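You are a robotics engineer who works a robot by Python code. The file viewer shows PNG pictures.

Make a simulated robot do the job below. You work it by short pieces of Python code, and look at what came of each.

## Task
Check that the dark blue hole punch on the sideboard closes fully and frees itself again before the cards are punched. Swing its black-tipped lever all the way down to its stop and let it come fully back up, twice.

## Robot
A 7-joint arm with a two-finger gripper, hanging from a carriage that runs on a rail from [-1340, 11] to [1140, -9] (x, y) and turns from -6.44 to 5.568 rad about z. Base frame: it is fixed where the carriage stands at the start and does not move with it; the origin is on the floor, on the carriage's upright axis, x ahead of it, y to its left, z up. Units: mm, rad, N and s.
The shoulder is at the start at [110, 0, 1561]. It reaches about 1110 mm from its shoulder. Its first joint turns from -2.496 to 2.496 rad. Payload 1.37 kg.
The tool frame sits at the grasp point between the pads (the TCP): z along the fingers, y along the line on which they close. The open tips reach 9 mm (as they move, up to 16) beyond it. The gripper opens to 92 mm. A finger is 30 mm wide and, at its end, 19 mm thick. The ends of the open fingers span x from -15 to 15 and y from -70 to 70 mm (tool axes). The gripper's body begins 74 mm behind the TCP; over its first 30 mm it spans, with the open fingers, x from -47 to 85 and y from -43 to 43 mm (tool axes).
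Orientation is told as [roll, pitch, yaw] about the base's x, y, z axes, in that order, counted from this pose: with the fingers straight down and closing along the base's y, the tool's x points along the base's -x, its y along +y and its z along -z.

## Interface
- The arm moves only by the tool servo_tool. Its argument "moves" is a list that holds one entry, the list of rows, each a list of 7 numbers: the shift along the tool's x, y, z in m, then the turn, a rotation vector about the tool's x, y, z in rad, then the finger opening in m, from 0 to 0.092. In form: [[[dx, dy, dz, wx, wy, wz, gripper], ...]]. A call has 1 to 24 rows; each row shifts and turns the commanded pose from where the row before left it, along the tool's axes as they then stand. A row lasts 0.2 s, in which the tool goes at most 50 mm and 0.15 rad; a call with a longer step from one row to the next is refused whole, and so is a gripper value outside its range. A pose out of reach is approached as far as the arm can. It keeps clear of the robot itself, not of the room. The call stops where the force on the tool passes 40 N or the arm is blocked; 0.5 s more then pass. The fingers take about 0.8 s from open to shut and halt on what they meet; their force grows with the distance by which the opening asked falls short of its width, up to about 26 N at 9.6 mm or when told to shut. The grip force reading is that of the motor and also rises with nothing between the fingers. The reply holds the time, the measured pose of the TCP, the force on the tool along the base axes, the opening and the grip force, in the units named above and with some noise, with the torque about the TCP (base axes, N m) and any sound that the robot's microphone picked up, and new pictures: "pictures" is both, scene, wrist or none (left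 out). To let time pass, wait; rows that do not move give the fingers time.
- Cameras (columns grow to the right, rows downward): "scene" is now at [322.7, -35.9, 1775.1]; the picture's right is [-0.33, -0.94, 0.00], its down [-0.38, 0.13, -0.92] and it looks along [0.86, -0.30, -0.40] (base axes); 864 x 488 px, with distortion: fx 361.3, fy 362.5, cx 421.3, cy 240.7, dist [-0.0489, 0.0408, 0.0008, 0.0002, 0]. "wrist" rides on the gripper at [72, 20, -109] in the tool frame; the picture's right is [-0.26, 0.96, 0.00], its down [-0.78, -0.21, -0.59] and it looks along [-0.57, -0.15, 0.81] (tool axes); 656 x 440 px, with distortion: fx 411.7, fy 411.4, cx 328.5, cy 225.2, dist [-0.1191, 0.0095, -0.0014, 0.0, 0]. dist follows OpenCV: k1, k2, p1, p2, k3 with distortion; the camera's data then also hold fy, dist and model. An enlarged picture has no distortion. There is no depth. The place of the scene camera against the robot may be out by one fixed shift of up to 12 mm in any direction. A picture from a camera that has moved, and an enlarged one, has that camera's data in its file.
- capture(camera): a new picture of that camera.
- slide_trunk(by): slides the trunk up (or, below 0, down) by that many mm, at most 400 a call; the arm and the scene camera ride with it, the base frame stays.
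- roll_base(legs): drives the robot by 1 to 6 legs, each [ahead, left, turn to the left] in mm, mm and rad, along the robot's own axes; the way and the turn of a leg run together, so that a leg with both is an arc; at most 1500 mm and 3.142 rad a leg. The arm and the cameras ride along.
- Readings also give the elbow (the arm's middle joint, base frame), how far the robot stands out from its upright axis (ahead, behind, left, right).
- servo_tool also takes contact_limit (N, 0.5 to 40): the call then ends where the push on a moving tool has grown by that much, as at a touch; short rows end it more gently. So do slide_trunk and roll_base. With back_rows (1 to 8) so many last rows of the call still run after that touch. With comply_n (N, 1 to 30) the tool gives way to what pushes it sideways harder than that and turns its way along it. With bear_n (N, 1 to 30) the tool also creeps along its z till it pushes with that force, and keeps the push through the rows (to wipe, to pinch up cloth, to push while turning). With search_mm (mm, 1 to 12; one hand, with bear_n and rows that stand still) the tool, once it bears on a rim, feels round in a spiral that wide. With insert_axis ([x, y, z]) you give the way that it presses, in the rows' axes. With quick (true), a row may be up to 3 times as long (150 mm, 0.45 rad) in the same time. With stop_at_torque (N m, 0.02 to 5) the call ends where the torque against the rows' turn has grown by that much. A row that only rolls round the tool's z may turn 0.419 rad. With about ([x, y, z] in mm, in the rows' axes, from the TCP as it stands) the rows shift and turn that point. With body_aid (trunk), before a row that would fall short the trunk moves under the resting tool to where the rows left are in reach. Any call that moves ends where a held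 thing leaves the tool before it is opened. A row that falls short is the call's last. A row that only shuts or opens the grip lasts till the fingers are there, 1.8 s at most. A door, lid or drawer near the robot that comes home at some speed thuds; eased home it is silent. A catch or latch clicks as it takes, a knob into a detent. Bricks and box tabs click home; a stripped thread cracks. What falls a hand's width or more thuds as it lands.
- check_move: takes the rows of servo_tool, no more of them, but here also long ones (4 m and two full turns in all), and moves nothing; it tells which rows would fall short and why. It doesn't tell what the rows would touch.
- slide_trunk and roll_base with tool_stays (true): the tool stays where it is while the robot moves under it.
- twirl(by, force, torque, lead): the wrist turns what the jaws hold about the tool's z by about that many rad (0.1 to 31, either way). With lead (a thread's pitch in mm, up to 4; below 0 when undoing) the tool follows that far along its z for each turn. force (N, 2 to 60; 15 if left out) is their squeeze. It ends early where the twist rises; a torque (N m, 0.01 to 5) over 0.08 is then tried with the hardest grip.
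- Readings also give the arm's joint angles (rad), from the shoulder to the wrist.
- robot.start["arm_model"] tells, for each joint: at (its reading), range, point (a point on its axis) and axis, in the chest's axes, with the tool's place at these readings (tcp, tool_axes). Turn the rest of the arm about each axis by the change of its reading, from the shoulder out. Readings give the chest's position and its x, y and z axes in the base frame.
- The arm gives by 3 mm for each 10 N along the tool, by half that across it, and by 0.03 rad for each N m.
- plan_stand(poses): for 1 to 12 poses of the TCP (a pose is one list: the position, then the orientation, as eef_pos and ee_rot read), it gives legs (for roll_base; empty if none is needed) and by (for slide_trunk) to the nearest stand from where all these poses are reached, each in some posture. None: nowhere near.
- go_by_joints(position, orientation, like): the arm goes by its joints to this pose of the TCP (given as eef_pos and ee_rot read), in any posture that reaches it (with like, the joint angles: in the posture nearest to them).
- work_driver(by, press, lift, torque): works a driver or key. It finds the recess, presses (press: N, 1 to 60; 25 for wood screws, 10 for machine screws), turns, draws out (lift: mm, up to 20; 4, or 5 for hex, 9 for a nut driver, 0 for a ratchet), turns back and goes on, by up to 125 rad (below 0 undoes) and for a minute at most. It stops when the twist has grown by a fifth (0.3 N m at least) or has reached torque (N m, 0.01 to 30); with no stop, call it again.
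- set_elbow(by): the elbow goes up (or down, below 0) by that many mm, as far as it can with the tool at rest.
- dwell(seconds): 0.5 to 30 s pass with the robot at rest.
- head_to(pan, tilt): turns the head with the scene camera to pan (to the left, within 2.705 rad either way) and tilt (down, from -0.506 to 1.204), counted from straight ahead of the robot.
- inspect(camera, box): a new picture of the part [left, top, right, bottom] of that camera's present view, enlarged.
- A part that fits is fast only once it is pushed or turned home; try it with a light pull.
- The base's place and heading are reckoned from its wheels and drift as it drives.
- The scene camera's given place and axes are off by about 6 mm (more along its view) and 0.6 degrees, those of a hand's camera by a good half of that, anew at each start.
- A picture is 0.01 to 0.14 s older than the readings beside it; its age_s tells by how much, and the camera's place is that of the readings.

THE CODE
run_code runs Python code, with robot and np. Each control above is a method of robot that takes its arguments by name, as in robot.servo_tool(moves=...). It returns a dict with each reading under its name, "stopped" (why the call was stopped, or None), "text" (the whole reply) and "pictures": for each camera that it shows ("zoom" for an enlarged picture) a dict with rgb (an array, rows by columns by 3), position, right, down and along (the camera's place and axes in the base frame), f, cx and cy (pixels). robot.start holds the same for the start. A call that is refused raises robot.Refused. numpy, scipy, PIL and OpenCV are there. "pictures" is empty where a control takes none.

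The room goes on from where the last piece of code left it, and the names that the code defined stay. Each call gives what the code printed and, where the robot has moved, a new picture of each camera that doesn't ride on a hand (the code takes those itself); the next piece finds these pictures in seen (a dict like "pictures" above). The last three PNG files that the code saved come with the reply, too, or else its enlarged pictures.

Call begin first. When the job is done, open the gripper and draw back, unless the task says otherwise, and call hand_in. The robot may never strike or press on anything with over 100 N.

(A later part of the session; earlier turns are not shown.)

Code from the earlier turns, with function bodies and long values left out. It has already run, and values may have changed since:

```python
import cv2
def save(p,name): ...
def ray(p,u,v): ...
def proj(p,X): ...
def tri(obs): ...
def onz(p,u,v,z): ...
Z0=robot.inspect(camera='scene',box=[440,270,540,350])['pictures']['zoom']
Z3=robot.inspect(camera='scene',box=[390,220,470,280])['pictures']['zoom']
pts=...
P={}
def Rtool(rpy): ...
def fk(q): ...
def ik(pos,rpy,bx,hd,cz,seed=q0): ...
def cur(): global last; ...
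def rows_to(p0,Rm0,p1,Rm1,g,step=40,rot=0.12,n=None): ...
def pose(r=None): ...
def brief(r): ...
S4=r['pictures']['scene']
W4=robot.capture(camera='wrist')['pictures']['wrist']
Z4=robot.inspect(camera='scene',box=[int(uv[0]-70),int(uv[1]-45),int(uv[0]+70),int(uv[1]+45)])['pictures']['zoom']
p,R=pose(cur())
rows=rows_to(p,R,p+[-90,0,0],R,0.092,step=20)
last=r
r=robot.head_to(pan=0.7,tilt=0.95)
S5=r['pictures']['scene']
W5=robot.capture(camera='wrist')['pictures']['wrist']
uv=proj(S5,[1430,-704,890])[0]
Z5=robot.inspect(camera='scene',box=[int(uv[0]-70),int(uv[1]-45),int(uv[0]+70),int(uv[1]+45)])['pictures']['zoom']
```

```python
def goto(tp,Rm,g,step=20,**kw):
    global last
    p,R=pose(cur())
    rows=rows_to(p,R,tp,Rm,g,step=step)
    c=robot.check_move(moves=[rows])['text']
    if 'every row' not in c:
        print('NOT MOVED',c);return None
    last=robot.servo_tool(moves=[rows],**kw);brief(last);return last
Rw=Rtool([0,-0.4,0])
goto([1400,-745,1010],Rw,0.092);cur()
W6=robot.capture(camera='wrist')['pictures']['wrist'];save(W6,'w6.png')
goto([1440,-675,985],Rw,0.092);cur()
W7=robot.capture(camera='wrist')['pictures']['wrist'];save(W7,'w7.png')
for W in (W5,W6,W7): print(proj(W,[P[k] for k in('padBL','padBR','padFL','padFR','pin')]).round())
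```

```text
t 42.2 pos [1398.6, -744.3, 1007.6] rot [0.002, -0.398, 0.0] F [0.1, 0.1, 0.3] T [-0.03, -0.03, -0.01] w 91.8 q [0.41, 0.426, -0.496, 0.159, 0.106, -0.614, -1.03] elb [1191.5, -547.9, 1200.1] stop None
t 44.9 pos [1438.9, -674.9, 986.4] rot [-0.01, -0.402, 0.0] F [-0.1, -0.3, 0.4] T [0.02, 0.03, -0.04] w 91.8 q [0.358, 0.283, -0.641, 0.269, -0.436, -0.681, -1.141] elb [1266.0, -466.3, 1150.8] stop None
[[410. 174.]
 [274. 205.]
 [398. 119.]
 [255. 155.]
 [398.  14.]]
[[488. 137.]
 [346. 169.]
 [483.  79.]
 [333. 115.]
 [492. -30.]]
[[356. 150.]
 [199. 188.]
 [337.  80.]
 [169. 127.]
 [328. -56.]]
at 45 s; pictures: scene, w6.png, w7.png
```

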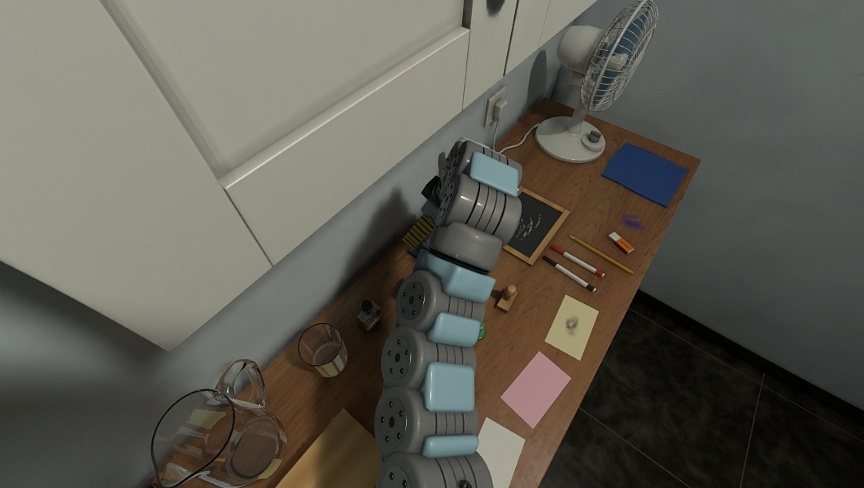

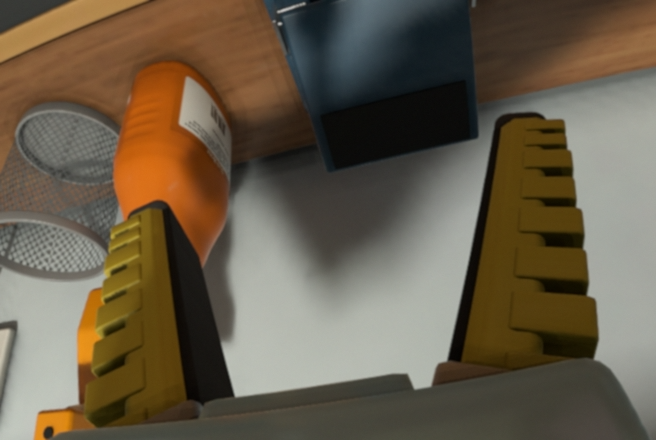

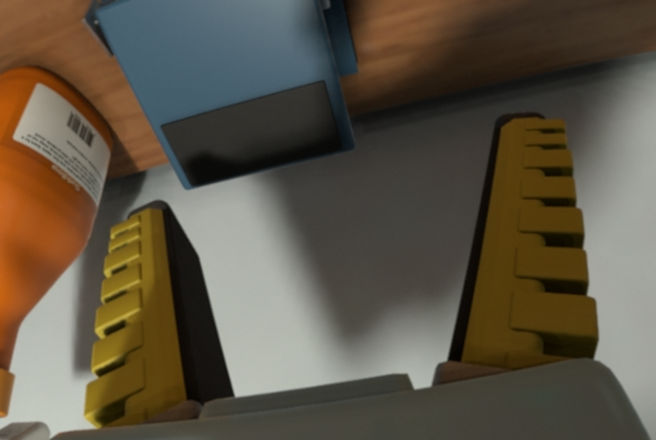

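```python
obs={'padBL':[(W5,393,170),(W6,471,137),(W7,342,149)],'padBR':[(W5,264,202),(W6,336,168),(W7,193,186)],
'padFL':[(W5,382,117),(W6,465,80),(W7,324,81)],'padFR':[(W5,243,152),(W6,321,114),(W7,161,126)]}
Q={}
for k,o in obs.items():
    Q[k],e=tri(o);print(k,Q[k],e,P[k])
print('scene')
zz={'padBL':[(Z4,298,181),(Z5,284,196)],'padBR':[(Z4,420,96),(Z5,399,81)],'padFL':[(Z4,345,235),(Z5,343,251)],'padFR':[(Z4,467,148)],'pin':[(Z4,400,329),(Z5,414,351)],'baseBL':[(Z4,275,280),(Z5,249,293)],'baseFL':[(Z4,459,422)],'baseFR':[(Z4,619,293)]}
P2={}
for k,o in zz.items():
    a,b=pts[k];P2[k],e=tri([(Z0,*a),(Z3,*b)]+o);print(k,P2[k],e)
```

```text
padBL [1481.717 -670.592  922.09 ] [1.4, 0.8, 0.6] [1475.266 -663.105  931.102]
padBR [1482.514 -751.854  921.546] [1.1, 0.6, 0.6] [1478.533 -744.973  927.664]
padFL [1451.483 -670.384  907.268] [0.9, 0.6, 0.5] [1445.084 -663.386  916.934]
padFR [1448.588 -751.03   909.304] [1.0, 0.6, 0.5] [1445.817 -743.592  915.537]
scene
padBL [1478.89  -665.251  927.677] [1.3, 0.7, 0.9, 0.9]
padBR [1480.101 -745.538  925.913] [1.2, 0.3, 1.0, 0.8]
padFL [1448.742 -665.745  913.421] [0.6, 0.5, 0.8, 0.6]
padFR [1445.131 -742.747  916.079] [1.0, 0.3, 0.6]
pin [1404.017 -656.607  891.217] [1.1, 0.7, 1.0, 0.8]
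baseBL [1487.999 -650.358  864.671] [0.5, 0.6, 1.4, 0.9]
baseFL [1360.536 -649.614  865.256] [0.1, 0.5, 0.5]
baseFR [1359.293 -757.708  865.791] [0.5, 0.5, 0.2]
at 45 s; pictures: none, as the robot has not moved
```

```python
r=robot.servo_tool(moves=[[[0,0,0,0,0,0,0.0]]*2],pictures='wrist');last=r;brief(r)
cur();W=robot.capture(camera='wrist')['pictures']['wrist']
p,R=pose()
for uv in ((322,160),(320,163),(322,170),(342,235)):
    o,d=ray(W,*uv);o=R.T@(o-p);d=R.T@d
    print(uv,'y=0:',o+d*(-o[1]/d[1]),'x=15:',o+d*((15-o[0])/d[0]))
PIN=np.array([1406,-711,886.])
def arc(a,r=68,h=3.3):
    a=np.radians(a);return PIN+r*np.array([np.cos(a),0,np.sin(a)])+h*np.array([-np.sin(a),0,np.cos(a)])
C=np.array([15,0,14.])
def tcp(a,**k): return arc(a,**k)-Rw@C
for a in (40,23,10,0,-10): print(a,arc(a),tcp(a))
goto(tcp(23,h=25),Rw,0.0,step=12,contact_limit=4);cur()
def views(tag):
    W=robot.capture(camera='wrist')['pictures']['wrist'];save(W,'w_%s.png'%tag)
    Z=robot.inspect(camera='scene',box=[375,195,515,285])['pictures']['zoom'];save(Z,'z_%s.png'%tag)
    return W,Z
V0=views('hover')
```

```text
t 46.6 pos [1439.2, -674.8, 986.1] rot [-0.008, -0.402, 0.002] F [-1.5, -0.2, 0.1] T [0.0, 0.01, -0.02] w 0.2 q [0.358, 0.284, -0.639, 0.267, -0.429, -0.681, -1.136] elb [1265.0, -468.5, 1151.6] stop None
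(322, 160) y=0: [ 0.899  0.    37.76 ] x=15: [15.     4.351  8.918]
(320, 163) y=0: [ 3.356  0.    30.656] x=15: [15.     3.72   7.191]
(322, 170) y=0: [ 0.558  0.    30.115] x=15: [15.     4.435  2.254]
(342, 235) y=0: [-30.239   0.     28.258] x=15: [ 15.      9.722 -32.003]
40 [1455.97  -711.     932.238] [1464.334 -711.     950.974]
23 [1467.305 -711.     915.607] [1475.669 -711.     934.344]
10 [1472.394 -711.     901.058] [1480.758 -711.     919.794]
0 [1474.  -711.   889.3] [1482.364 -711.     908.036]
-10 [1473.54  -711.     877.442] [1481.904 -711.     896.178]
t 50.4 pos [1467.2, -711.3, 955.2] rot [0.008, -0.401, -0.001] F [0.1, 0.7, 0.6] T [0.0, 0.01, 0.02] w 0.2 q [0.281, 0.374, -0.497, 0.173, -0.04, -0.592, -0.995] elb [1247.4, -520.2, 1152.9] stop None
at 51 s; pictures: scene, w_hover.png, z_hover.png
```

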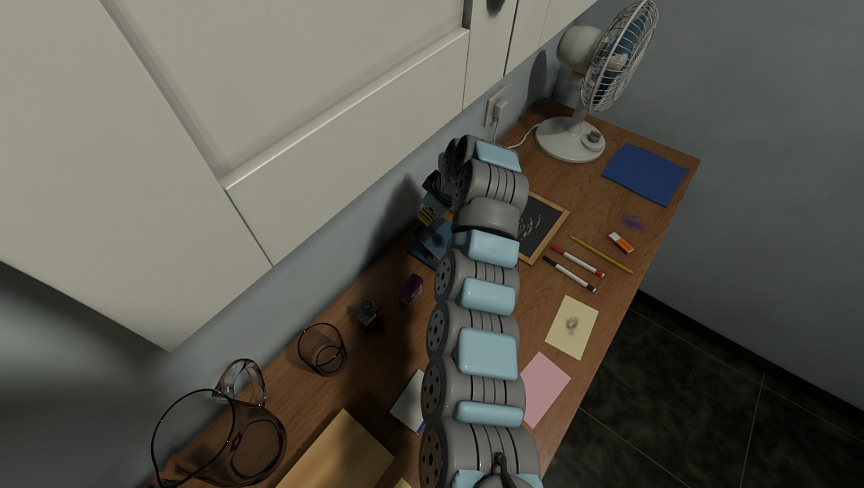

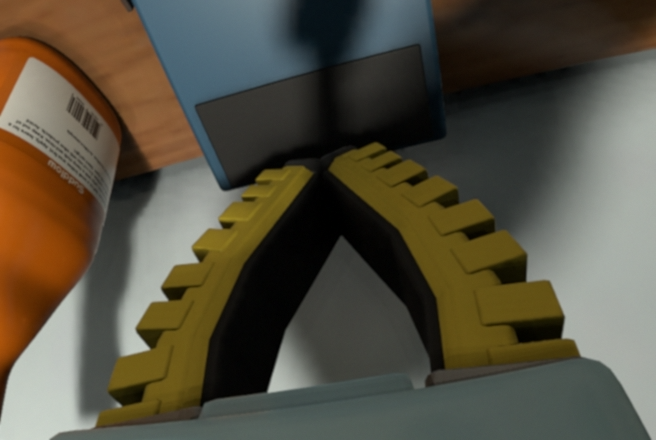

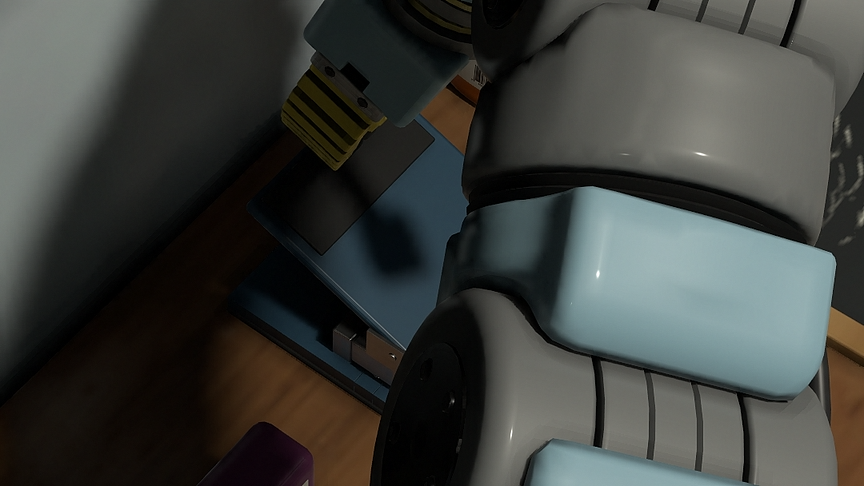

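```python
C=np.array([15,0,10.])
F0=np.array(robot.dwell(seconds=1.5)['ft_force']);print(F0)
r=goto(tcp(23,r=66,h=-3),Rw,0.0,step=2,contact_limit=2.0)
print(r['text'])
r=cur();brief(r)
p,R=pose();c=p+R@C-PIN;print(c, np.degrees(np.arctan2(c[2],c[0])),np.hypot(c[0],c[2]))
V1=views('touch')
```

```text
[-0.7  0.   0.4]
t 55.9 pos [1474.0, -711.6, 935.2] rot [-0.001, -0.4, 0.004] F [-0.8, 0.7, 1.9] T [0.01, 0.03, 0.02] w 0.2 q [0.274, 0.37, -0.494, 0.159, -0.049, -0.569, -1.0] elb [1250.8, -521.4, 1148.8] stop stopped in row 13: the force on the tool changed by as much as was asked; the commanded pose now lies on the row's line, as far along as the tool got
time_s: 55.9
eef_pos: [1474.0, -711.6, 935.2]
ee_rot: [-0.001, -0.4, 0.004]
ft_force: [-0.8, 0.7, 1.9]
wrist_torque: [0.01, 0.03, 0.02]
gripper_width: 0.2
grip_force: 20.3
joint angles: [0.274, 0.37, -0.494, 0.159, -0.049, -0.569, -1.0]
elbow: [1250.8, -521.4, 1148.8]
joints allow a turn about the tool's z of: [4.014, -1.92]
trunk travel left (down, up): [-242.0, 339.0]
robot x, y, heading: [1117.2, -9.9, -1.598]
stands out: [762.0, 140.0, 397.0, 109.0]
chest position: [1121.5, -9.2, 1324.3]
chest axes: [[-0.0326, -0.9995, 0.0001], [0.9995, -0.0326, 0.0], [0.0, 0.0001, 1.0]]
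head pan, tilt: [0.702, 0.948]
stopped in row 13: the force on the tool changed by as much as was asked; the commanded pose now lies on the row's line, as far along as the tool got
t 56.4 pos [1474.2, -711.6, 934.8] rot [-0.002, -0.4, 0.003] F [0.4, -0.4, 2.0] T [-0.01, 0.03, -0.03] w 0.2 q [0.274, 0.37, -0.494, 0.159, -0.049, -0.569, -1.002] elb [1250.8, -521.4, 1148.8] stop None
[58.278 -0.65  33.748] 30.074493087462283 67.34466849609612
at 56 s; pictures: scene, w_touch.png, z_touch.png
```

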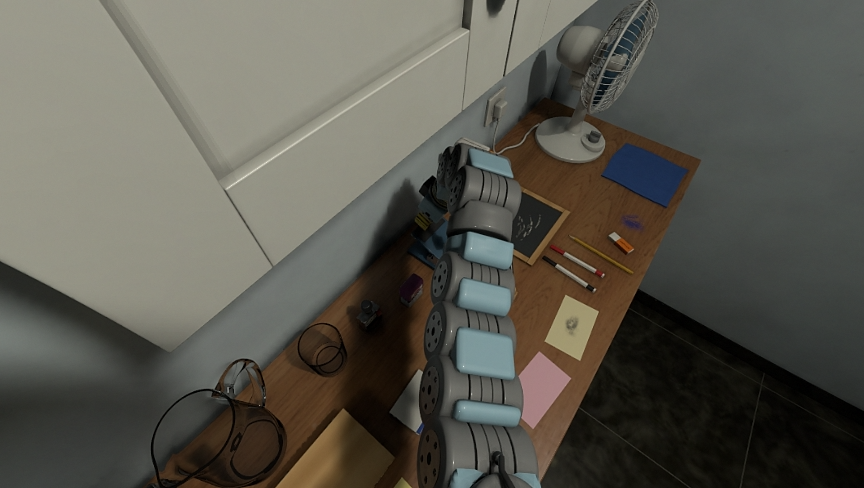

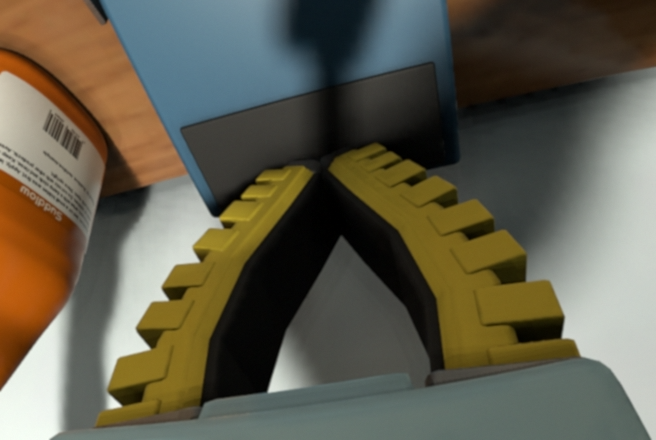

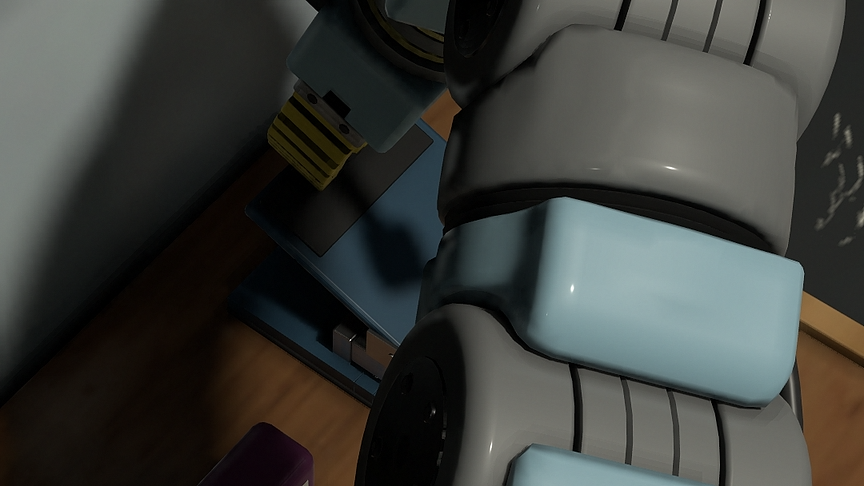

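```python
C=np.array([15,0,15.])
p,R=pose();c=p+R@C-PIN;print(c)
RR,HH=66.5,3.0
a_now=22.0
log=[]
def step_to(a,lim=12):
    global a_now,last
    d=Rw.T@(arc(a,RR,HH)-arc(a_now,RR,HH))/1000
    r=robot.servo_tool(moves=[[[*map(float,d),0,0,0,0.0]]],contact_limit=lim)
    a_now=a
    last=robot.dwell(seconds=0.5)
    log.append((a,last['eef_pos'],last['ft_force']))
    extra=[l for l in (r['text']+'\n'+last['text']).split('\n') if 'sound' in l.lower() or 'click' in l.lower() or 'thud' in l.lower()]
    print(a,last['eef_pos'],last['ft_force'],last['wrist_torque'],last['gripper_width'],r['stopped'],extra)
    return r,np.array(last['ft_force'])
Fp=np.array(last['ft_force'])
for a in np.arange(20,7,-2.):
    r,F=step_to(a)
    if r['stopped'] or F[2]-Fp[2]>4 or np.linalg.norm(F)>25: break
    Fp=F
V2=views('mid')
```

```text
[60.225 -0.654 29.143]
20.0 [1475.5, -711.9, 935.1] [-1.1, 0.0, 1.9] [-0.05, 0.02, 0.05] 0.2 None []
18.0 [1475.3, -711.6, 931.4] [-0.8, -1.4, 2.9] [-0.01, -0.01, 0.02] 0.2 None []
16.0 [1477.7, -712.5, 931.1] [-0.3, -0.7, 1.5] [0.0, 0.03, 0.02] 0.2 None []
14.0 [1479.1, -711.4, 929.7] [-0.4, 0.0, 2.5] [0.0, 0.01, 0.0] 0.2 None []
12.0 [1479.4, -711.5, 926.3] [-2.2, 0.2, 1.8] [-0.01, 0.02, -0.01] 0.2 None []
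10.0 [1478.5, -711.5, 924.7] [-1.8, 1.1, 3.8] [0.04, 0.04, 0.01] 0.2 None []
8.0 [1479.5, -712.2, 922.8] [-0.6, 0.7, 3.7] [0.04, 0.01, -0.04] 0.2 None []
at 64 s; pictures: scene, w_mid.png, z_mid.png
```

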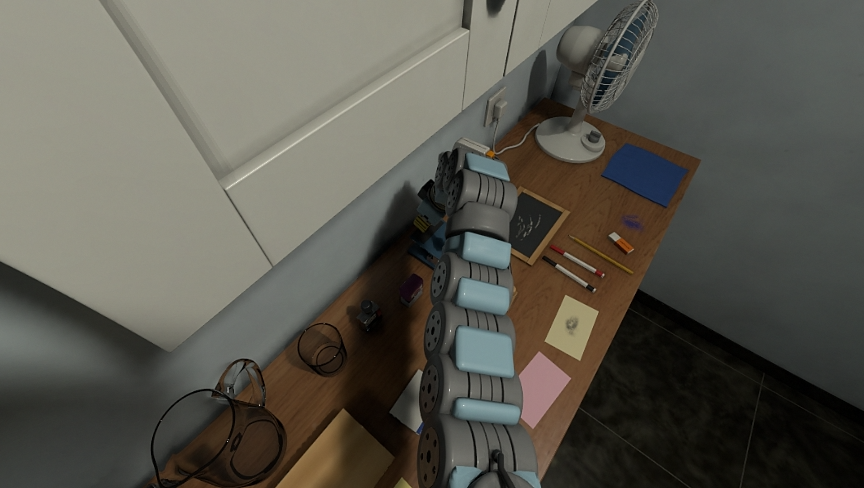

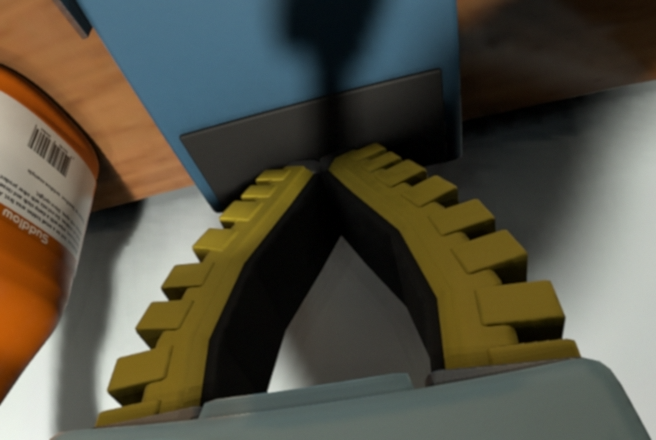

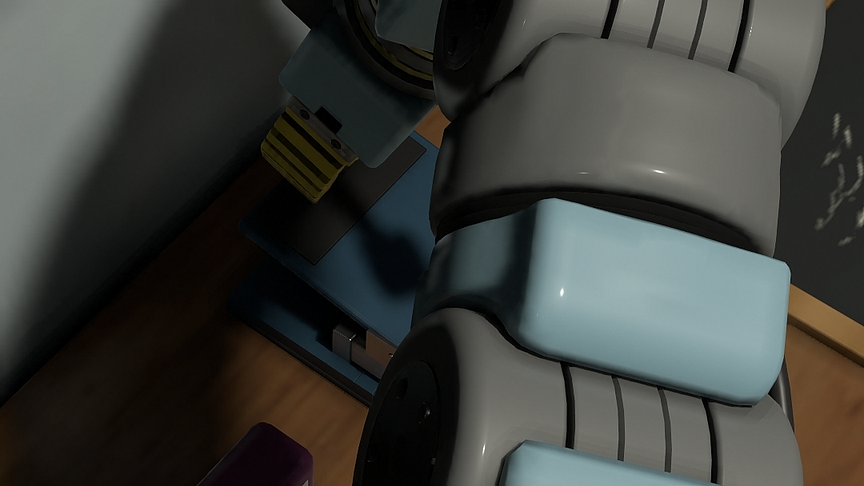

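```python
for a in np.arange(6,-19,-2.):
    r,F=step_to(a,lim=10)
    if r['stopped'] or F[2]>10 or np.linalg.norm(F)>14: break
V3=views('down1')
```

```text
6.0 [1480.1, -711.0, 921.4] [-0.7, 2.1, 3.5] [0.05, 0.01, -0.05] 0.2 None []
4.0 [1479.8, -712.6, 918.7] [0.4, 0.9, 3.7] [0.03, -0.01, 0.01] 0.2 None []
2.0 [1479.0, -712.5, 916.9] [1.3, -0.7, 4.9] [0.02, -0.03, -0.01] 0.2 None []
0.0 [1479.7, -711.9, 914.1] [1.1, -1.4, 5.3] [0.0, 0.06, -0.03] 0.2 None []
-2.0 [1480.7, -713.6, 910.3] [1.1, -0.9, 5.5] [0.01, 0.01, -0.03] 0.2 None []
-4.0 [1480.7, -712.4, 909.5] [1.2, -2.1, 5.2] [-0.03, -0.01, 0.02] 0.2 None []
-6.0 [1481.1, -710.8, 906.4] [0.3, -0.5, 6.9] [0.0, 0.06, 0.01] 0.2 None ['heard: thud']
-8.0 [1481.2, -710.8, 906.1] [0.5, 0.9, 12.7] [0.01, 0.05, -0.02] 0.2 None []
at 72 s; pictures: scene, w_down1.png, z_down1.png
```

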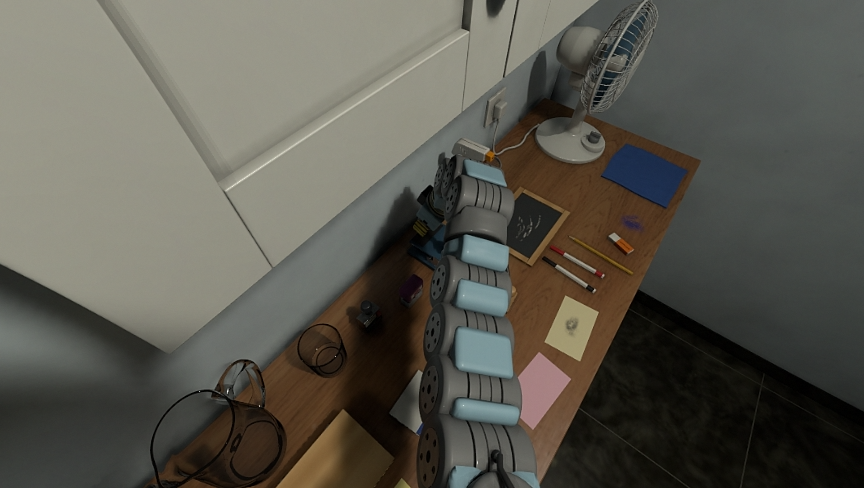

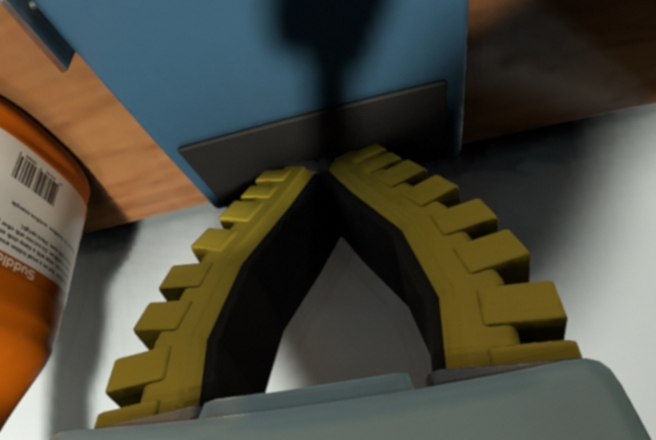

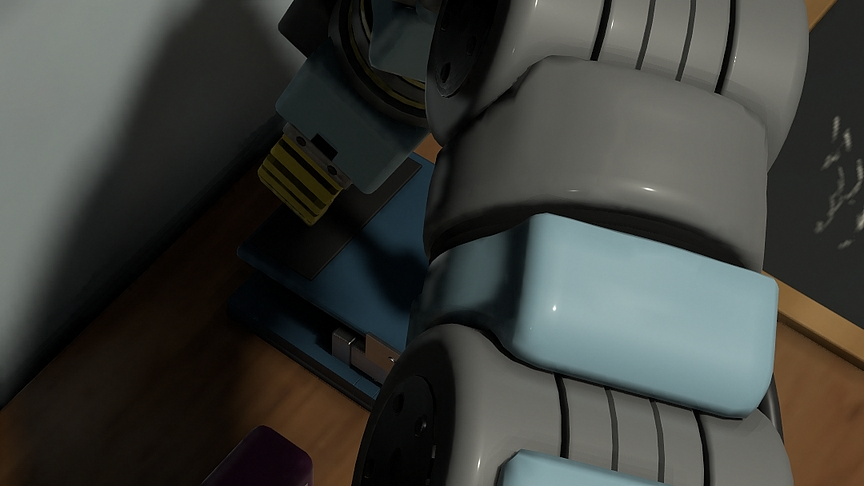

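```python
for a in (-10,-12):
    r,F=step_to(a,lim=10)
    if r['stopped'] or F[2]>21: break
r=robot.dwell(seconds=1.0);brief(r)
V4=views('down1b')
def bright(Z,g=0.55): return (255*(Z['rgb']/255.)**g).astype(np.uint8)
Zs=robot.inspect(camera='scene',box=[400,210,460,270])['pictures']['zoom'];save(bright(Zs),'zs.png')
```

```text
-10 [1481.2, -713.1, 906.6] [-0.2, 4.1, 18.4] [0.04, 0.11, -0.09] 0.2 None []
-12 [1481.3, -713.1, 906.4] [1.2, 3.8, 22.6] [0.05, 0.13, -0.05] 0.2 None []
t 75.4 pos [1481.3, -713.2, 906.4] rot [-0.004, -0.403, 0.005] F [0.6, 2.3, 21.6] T [0.01, 0.15, -0.08] w 0.2 q [0.26, 0.368, -0.478, 0.138, -0.042, -0.538, -1.014] elb [1253.5, -517.3, 1132.4] stop None
at 75 s; pictures: scene, w_down1b.png, z_down1b.png, zs.png
```

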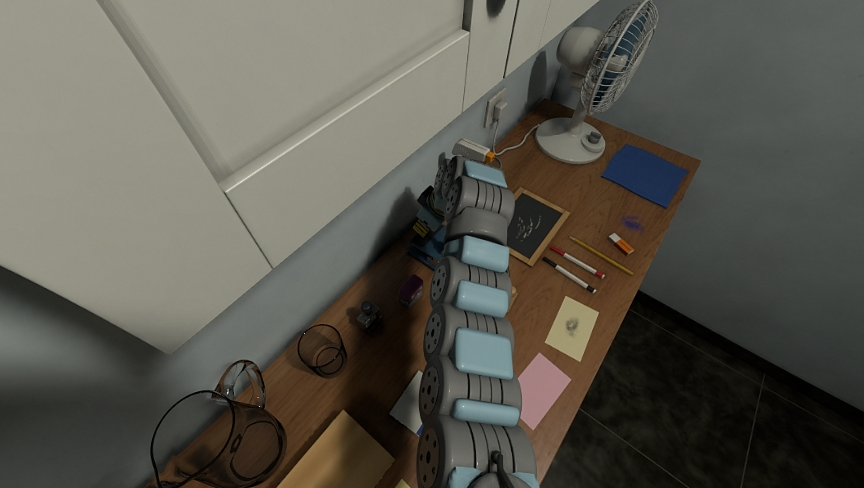

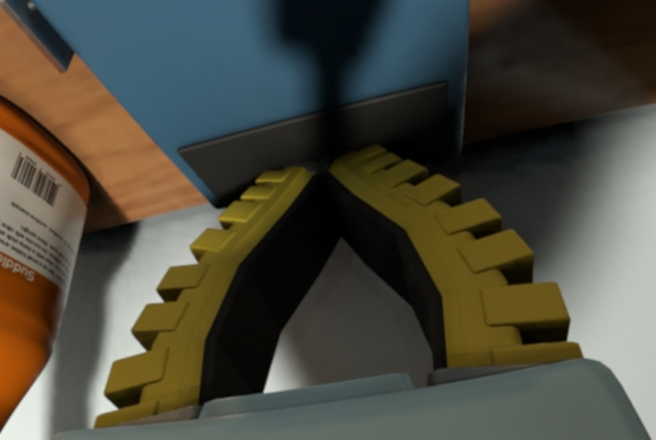

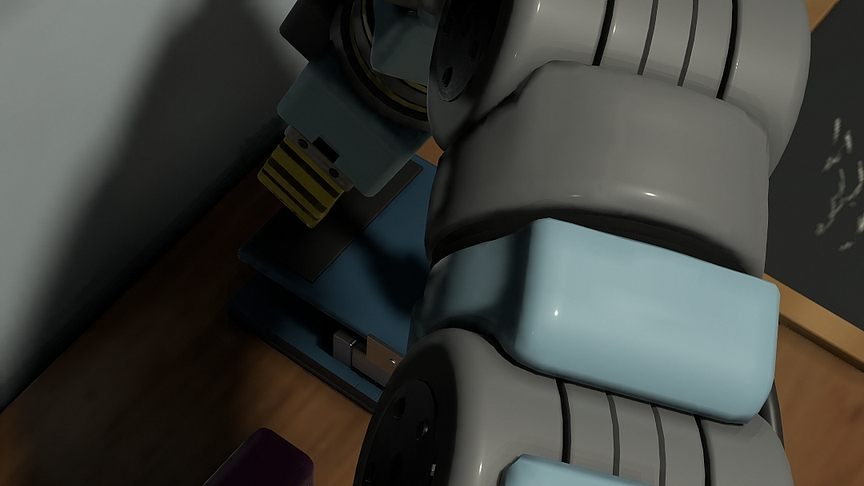

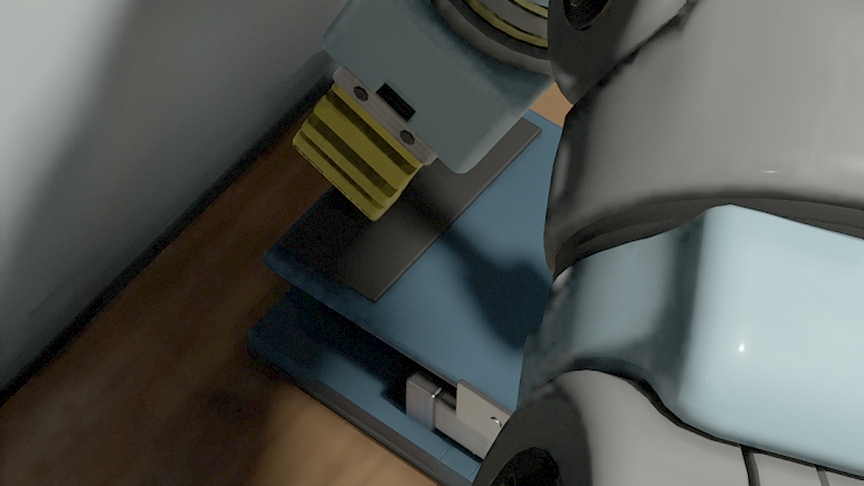

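```python
def arc_rows(a0,a1,da=2.):
    n=int(np.ceil(abs(a1-a0)/da));A=np.linspace(a0,a1,n+1)
    return [[*map(float,Rw.T@(arc(A[i+1],RR,HH)-arc(A[i],RR,HH))/1000),0,0,0,0.0] for i in range(n)]
def heard(r): return [l for l in r['text'].split('\n') if 'heard' in l]
r=robot.servo_tool(moves=[arc_rows(a_now,8)]);brief(r);print(heard(r))
r=robot.servo_tool(moves=[arc_rows(8,22)+[[0,0,-0.003,0,0,0,0.0]]*7]);brief(r);print(heard(r))
a_now=22.
last=robot.dwell(seconds=1.5);brief(last);print(heard(last))
V5=views('up1')
def overlay(W,name):
    im=W['rgb'].copy()
    for u,v in proj(W,[Q[k] for k in Q]): cv2.drawMarker(im,(int(round(u)),int(round(v))),(255,0,0),cv2.MARKER_CROSS,9,1)
    save(im,name)
overlay(V5[0],'w_up1.png')
save(np.vstack([bright(V0[1])[100:420,150:480],bright(V5[1])[100:420,150:480]]),'cmp.png')
```

```text
t 77.8 pos [1478.4, -712.4, 922.3] rot [-0.004, -0.4, 0.002] F [0.2, 0.6, 2.9] T [0.02, 0.07, -0.01] w 0.2 q [0.26, 0.374, -0.482, 0.147, -0.035, -0.552, -1.002] elb [1256.2, -524.1, 1143.0] stop None
[]
t 81.1 pos [1467.9, -711.0, 956.5] rot [-0.001, -0.401, 0.004] F [0.0, -0.2, 0.2] T [-0.01, 0.02, 0.03] w 0.2 q [0.29, 0.37, -0.506, 0.175, -0.058, -0.593, -1.0] elb [1248.3, -520.5, 1154.2] stop None
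[]
t 82.6 pos [1467.9, -711.0, 956.4] rot [-0.001, -0.401, 0.004] F [0.3, -0.3, -0.5] T [0.01, -0.02, 0.0] w 0.2 q [0.29, 0.37, -0.506, 0.175, -0.058, -0.593, -1.0] elb [1248.3, -520.5, 1154.2] stop None
[]
at 83 s; pictures: scene, z_up1.png, w_up1.png, cmp.png
```

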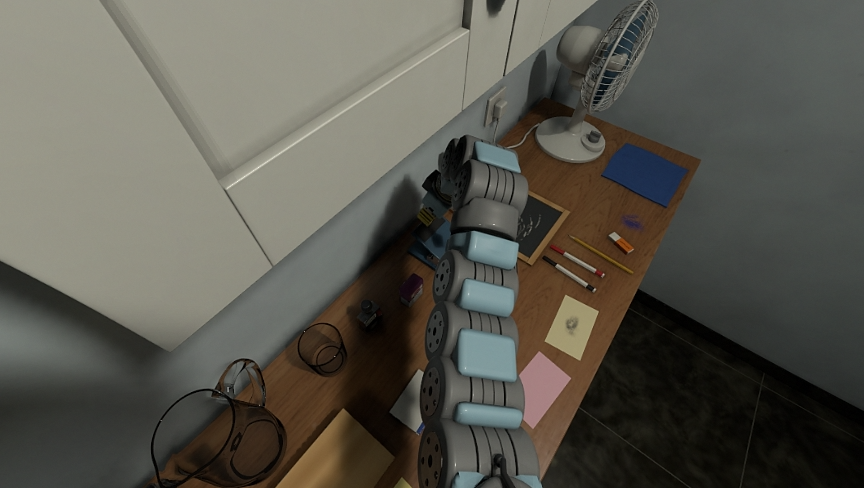

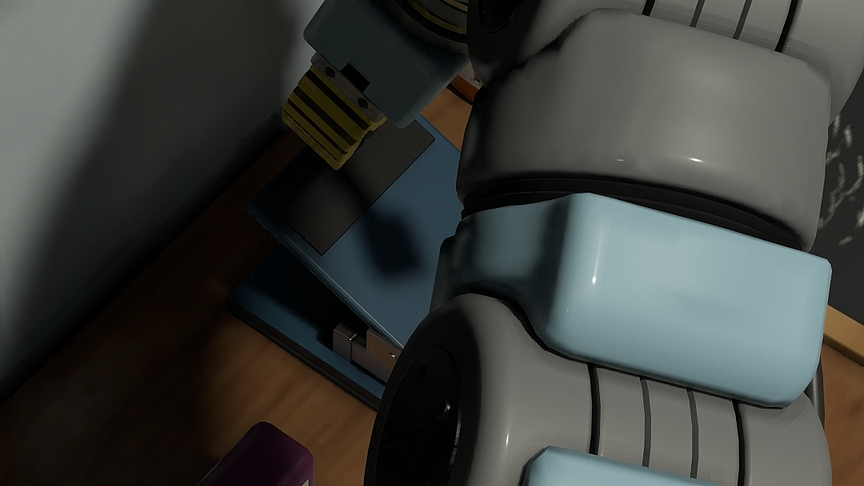

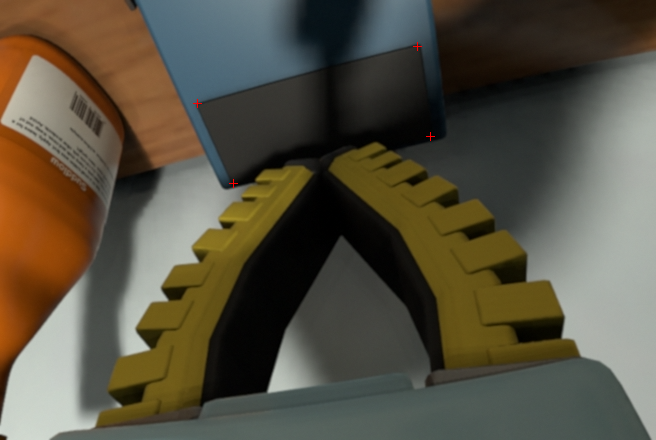

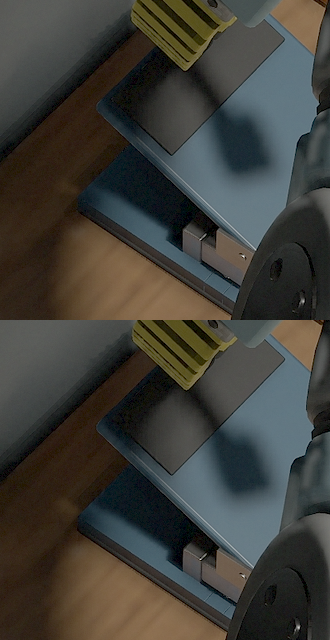

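```python
r=robot.servo_tool(moves=[[[0,0,0.003,0,0,0,0.0]]*7+arc_rows(22,0)],contact_limit=12);brief(r);print(heard(r))
assert not r['stopped']
a_now=0.
for a in (-2,-4,-6,-8,-10,-12):
    r,F=step_to(a,lim=12)
    if r['stopped'] or F[2]>19: break
r=robot.dwell(seconds=1.0);brief(r)
V6=views('down2')
save(np.hstack([bright(V4[1])[100:420,150:480],bright(V6[1])[100:420,150:480]]),'cmp.png')
```

```text
t 86.7 pos [1481.3, -712.6, 914.7] rot [-0.003, -0.401, 0.004] F [0.6, -1.4, 4.6] T [-0.03, 0.02, 0.03] w 0.2 q [0.26, 0.37, -0.48, 0.141, -0.04, -0.545, -1.007] elb [1253.6, -520.9, 1139.0] stop None
[]
-2 [1480.6, -712.8, 911.5] [0.8, -1.5, 5.0] [-0.01, 0.02, 0.0] 0.2 None []
-4 [1480.9, -712.0, 908.9] [2.6, 0.3, 5.6] [-0.01, 0.0, -0.02] 0.2 None []
-6 [1480.8, -711.9, 907.3] [2.0, 0.4, 5.9] [0.01, 0.0, -0.03] 0.2 None ['heard: thud']
-8 [1480.9, -711.9, 907.0] [2.1, 2.5, 10.4] [0.02, 0.01, -0.05] 0.2 None []
-10 [1479.9, -712.8, 905.8] [1.0, 3.2, 15.7] [0.02, 0.07, -0.06] 0.2 None []
-12 [1480.1, -713.0, 905.3] [-0.2, 5.4, 21.8] [0.08, 0.12, -0.06] 0.2 None []
t 94.1 pos [1480.1, -713.1, 905.4] rot [-0.001, -0.402, 0.004] F [0.3, 5.2, 22.5] T [0.1, 0.14, -0.07] w 0.2 q [0.258, 0.37, -0.476, 0.136, -0.037, -0.536, -1.012] elb [1254.0, -523.3, 1135.3] stop None
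at 94 s; pictures: scene, w_down2.png, z_down2.png, cmp.png
```

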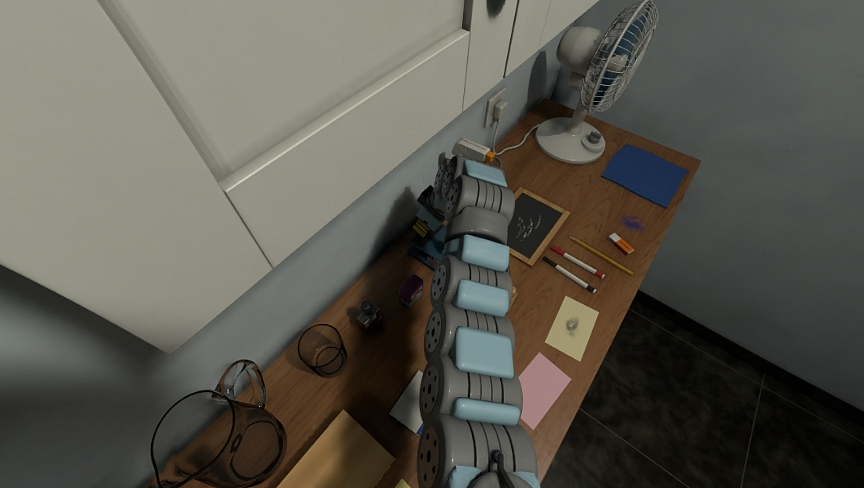

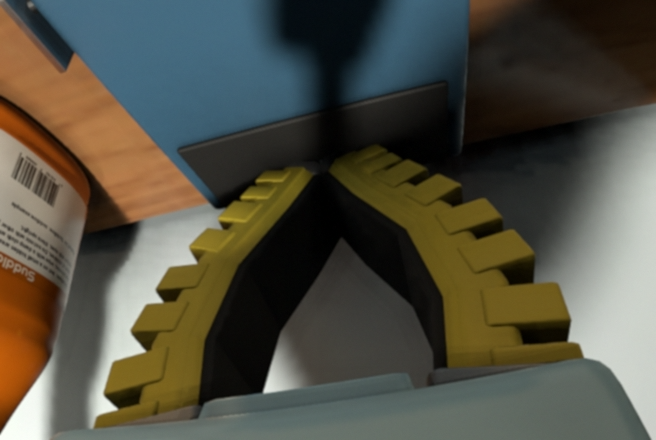

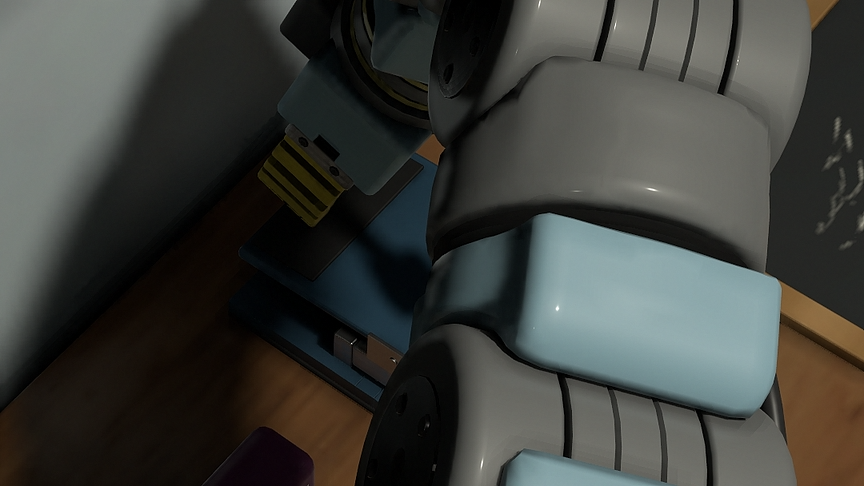

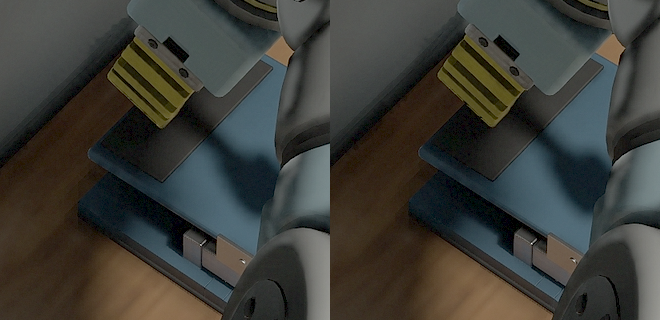

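```python
r=robot.servo_tool(moves=[arc_rows(a_now,8)]);brief(r);print(heard(r))
r=robot.servo_tool(moves=[arc_rows(8,22)+[[0,0,-0.003,0,0,0,0.0]]*7]);brief(r);print(heard(r))
a_now=22.
last=robot.dwell(seconds=1.5);brief(last);print(heard(last))
V7=views('up2')
overlay(V7[0],'w_up2.png')
save(np.hstack([bright(V0[1])[100:420,150:480],bright(V7[1])[100:420,150:480]]),'cmp.png')
```

```text
t 96.4 pos [1479.1, -711.8, 922.3] rot [-0.006, -0.402, 0.001] F [-2.3, 0.3, 2.9] T [0.0, 0.02, 0.0] w 0.2 q [0.265, 0.372, -0.485, 0.148, -0.044, -0.553, -1.002] elb [1253.3, -519.6, 1140.3] stop None
[]
t 100.1 pos [1464.8, -711.3, 956.3] rot [-0.002, -0.403, 0.004] F [0.4, -0.3, 0.4] T [0.01, -0.02, -0.02] w 0.2 q [0.295, 0.368, -0.508, 0.176, -0.063, -0.593, -1.004] elb [1248.6, -516.5, 1156.2] stop None
[]
t 101.6 pos [1466.7, -711.2, 956.0] rot [-0.002, -0.403, 0.004] F [0.2, -0.1, 1.2] T [0.04, -0.03, -0.03] w 0.2 q [0.291, 0.37, -0.506, 0.175, -0.059, -0.593, -1.002] elb [1246.1, -522.3, 1154.9] stop None
[]
at 102 s; pictures: scene, z_up2.png, w_up2.png, cmp.png
```

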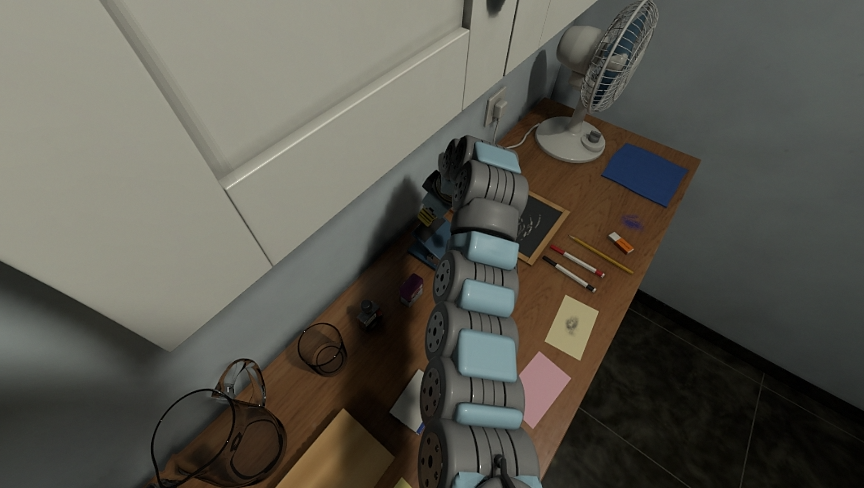

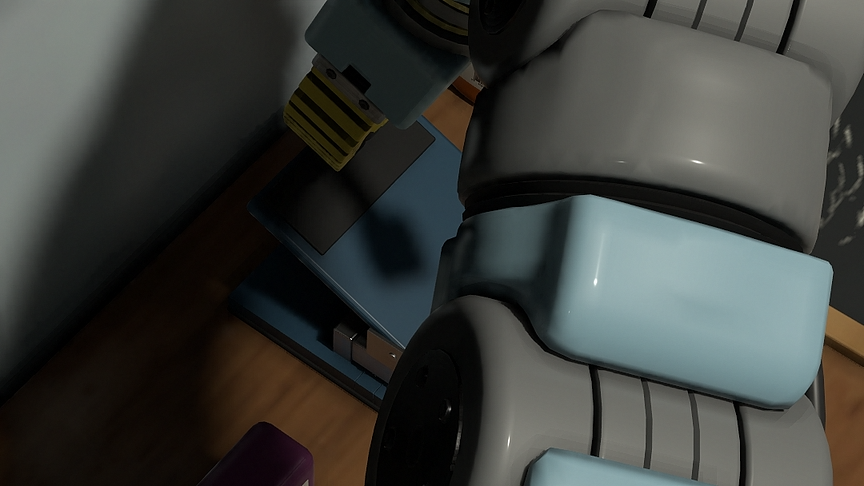

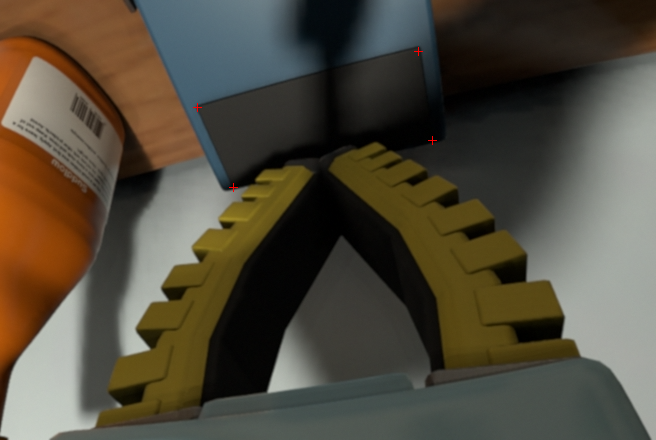

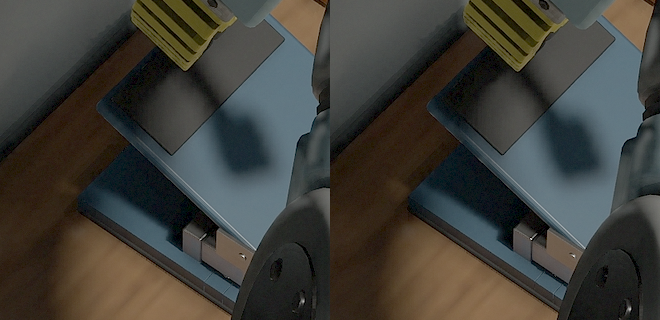

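```python
r=goto([1440,-705,1005],Rw,0.0,step=15)
assert r is not None and not r['stopped']
r=robot.roll_base(legs=[[12,-550,0]]);brief(r);print(heard(r))
r=robot.servo_tool(moves=[[[0,0,0,0,0,0,0.092]]*2]);brief(r)
r=robot.head_to(pan=0.85,tilt=0.65);SE=r['pictures']['scene']
uv=proj(SE,[1430,-704,890])[0]
ZE=robot.inspect(camera='scene',box=[int(uv[0]-70),int(uv[1]-45),int(uv[0]+70),int(uv[1]+45)])['pictures']['zoom']
im=ZE['rgb'].copy()
for u,v in proj(ZE,list(P2.values())): cv2.drawMarker(im,(int(round(u)),int(round(v))),(255,0,0),cv2.MARKER_CROSS,9,1)
save(im,'ze.png')
```

```text
t 103.4 pos [1440.2, -702.8, 1005.8] rot [0.002, -0.397, 0.001] F [0.3, 0.4, 0.1] T [-0.02, 0.04, 0.01] w 0.2 q [0.342, 0.36, -0.55, 0.223, -0.12, -0.66, -1.012] elb [1239.2, -510.7, 1173.3] stop None
t 106.8 pos [902.4, -695.3, 1005.9] rot [0.001, -0.397, 0.011] F [0.1, -0.5, 0.5] T [-0.02, -0.03, 0.02] w 0.2 q [0.339, 0.361, -0.548, 0.222, -0.115, -0.658, -1.011] elb [698.2, -507.2, 1173.3] stop None
[]
t 108.0 pos [902.1, -695.1, 1005.7] rot [0.001, -0.397, 0.011] F [0.5, 0.3, 0.4] T [-0.01, 0.03, 0.01] w 91.9 q [0.339, 0.361, -0.548, 0.222, -0.115, -0.658, -1.011] elb [697.9, -507.7, 1174.0] stop None
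at 109 s; pictures: scene, ze.png
```

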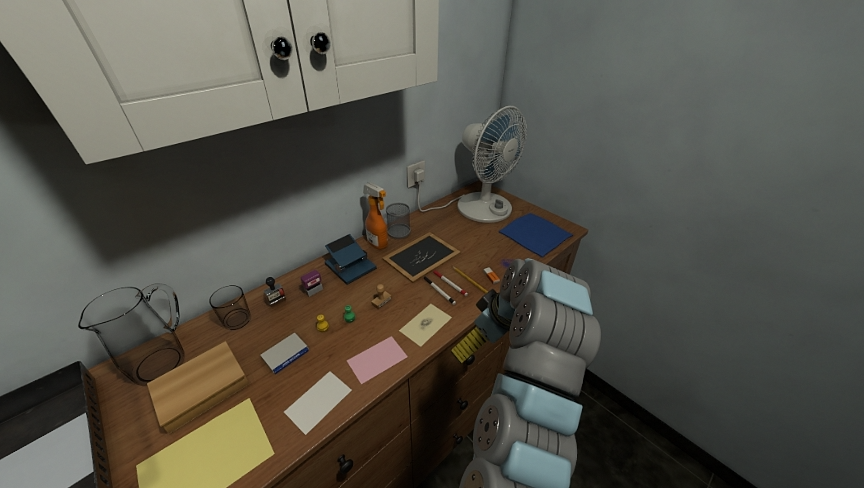

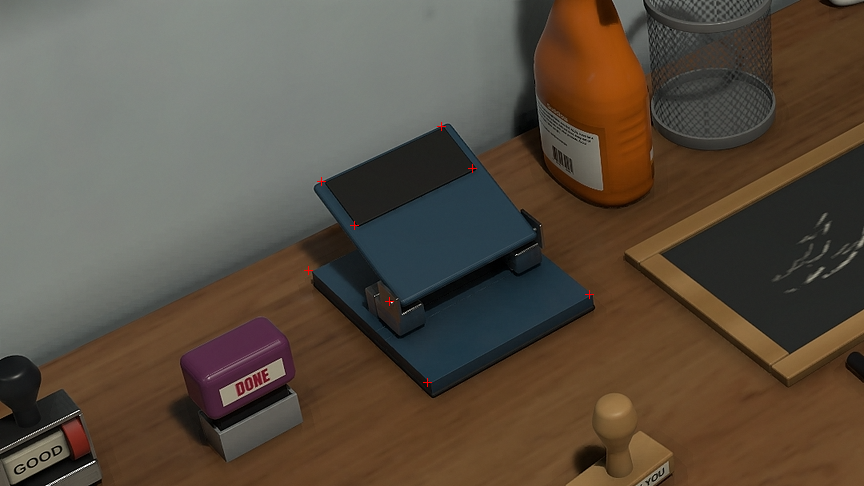

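Request:
hand_in()

```text
Handed in.
```

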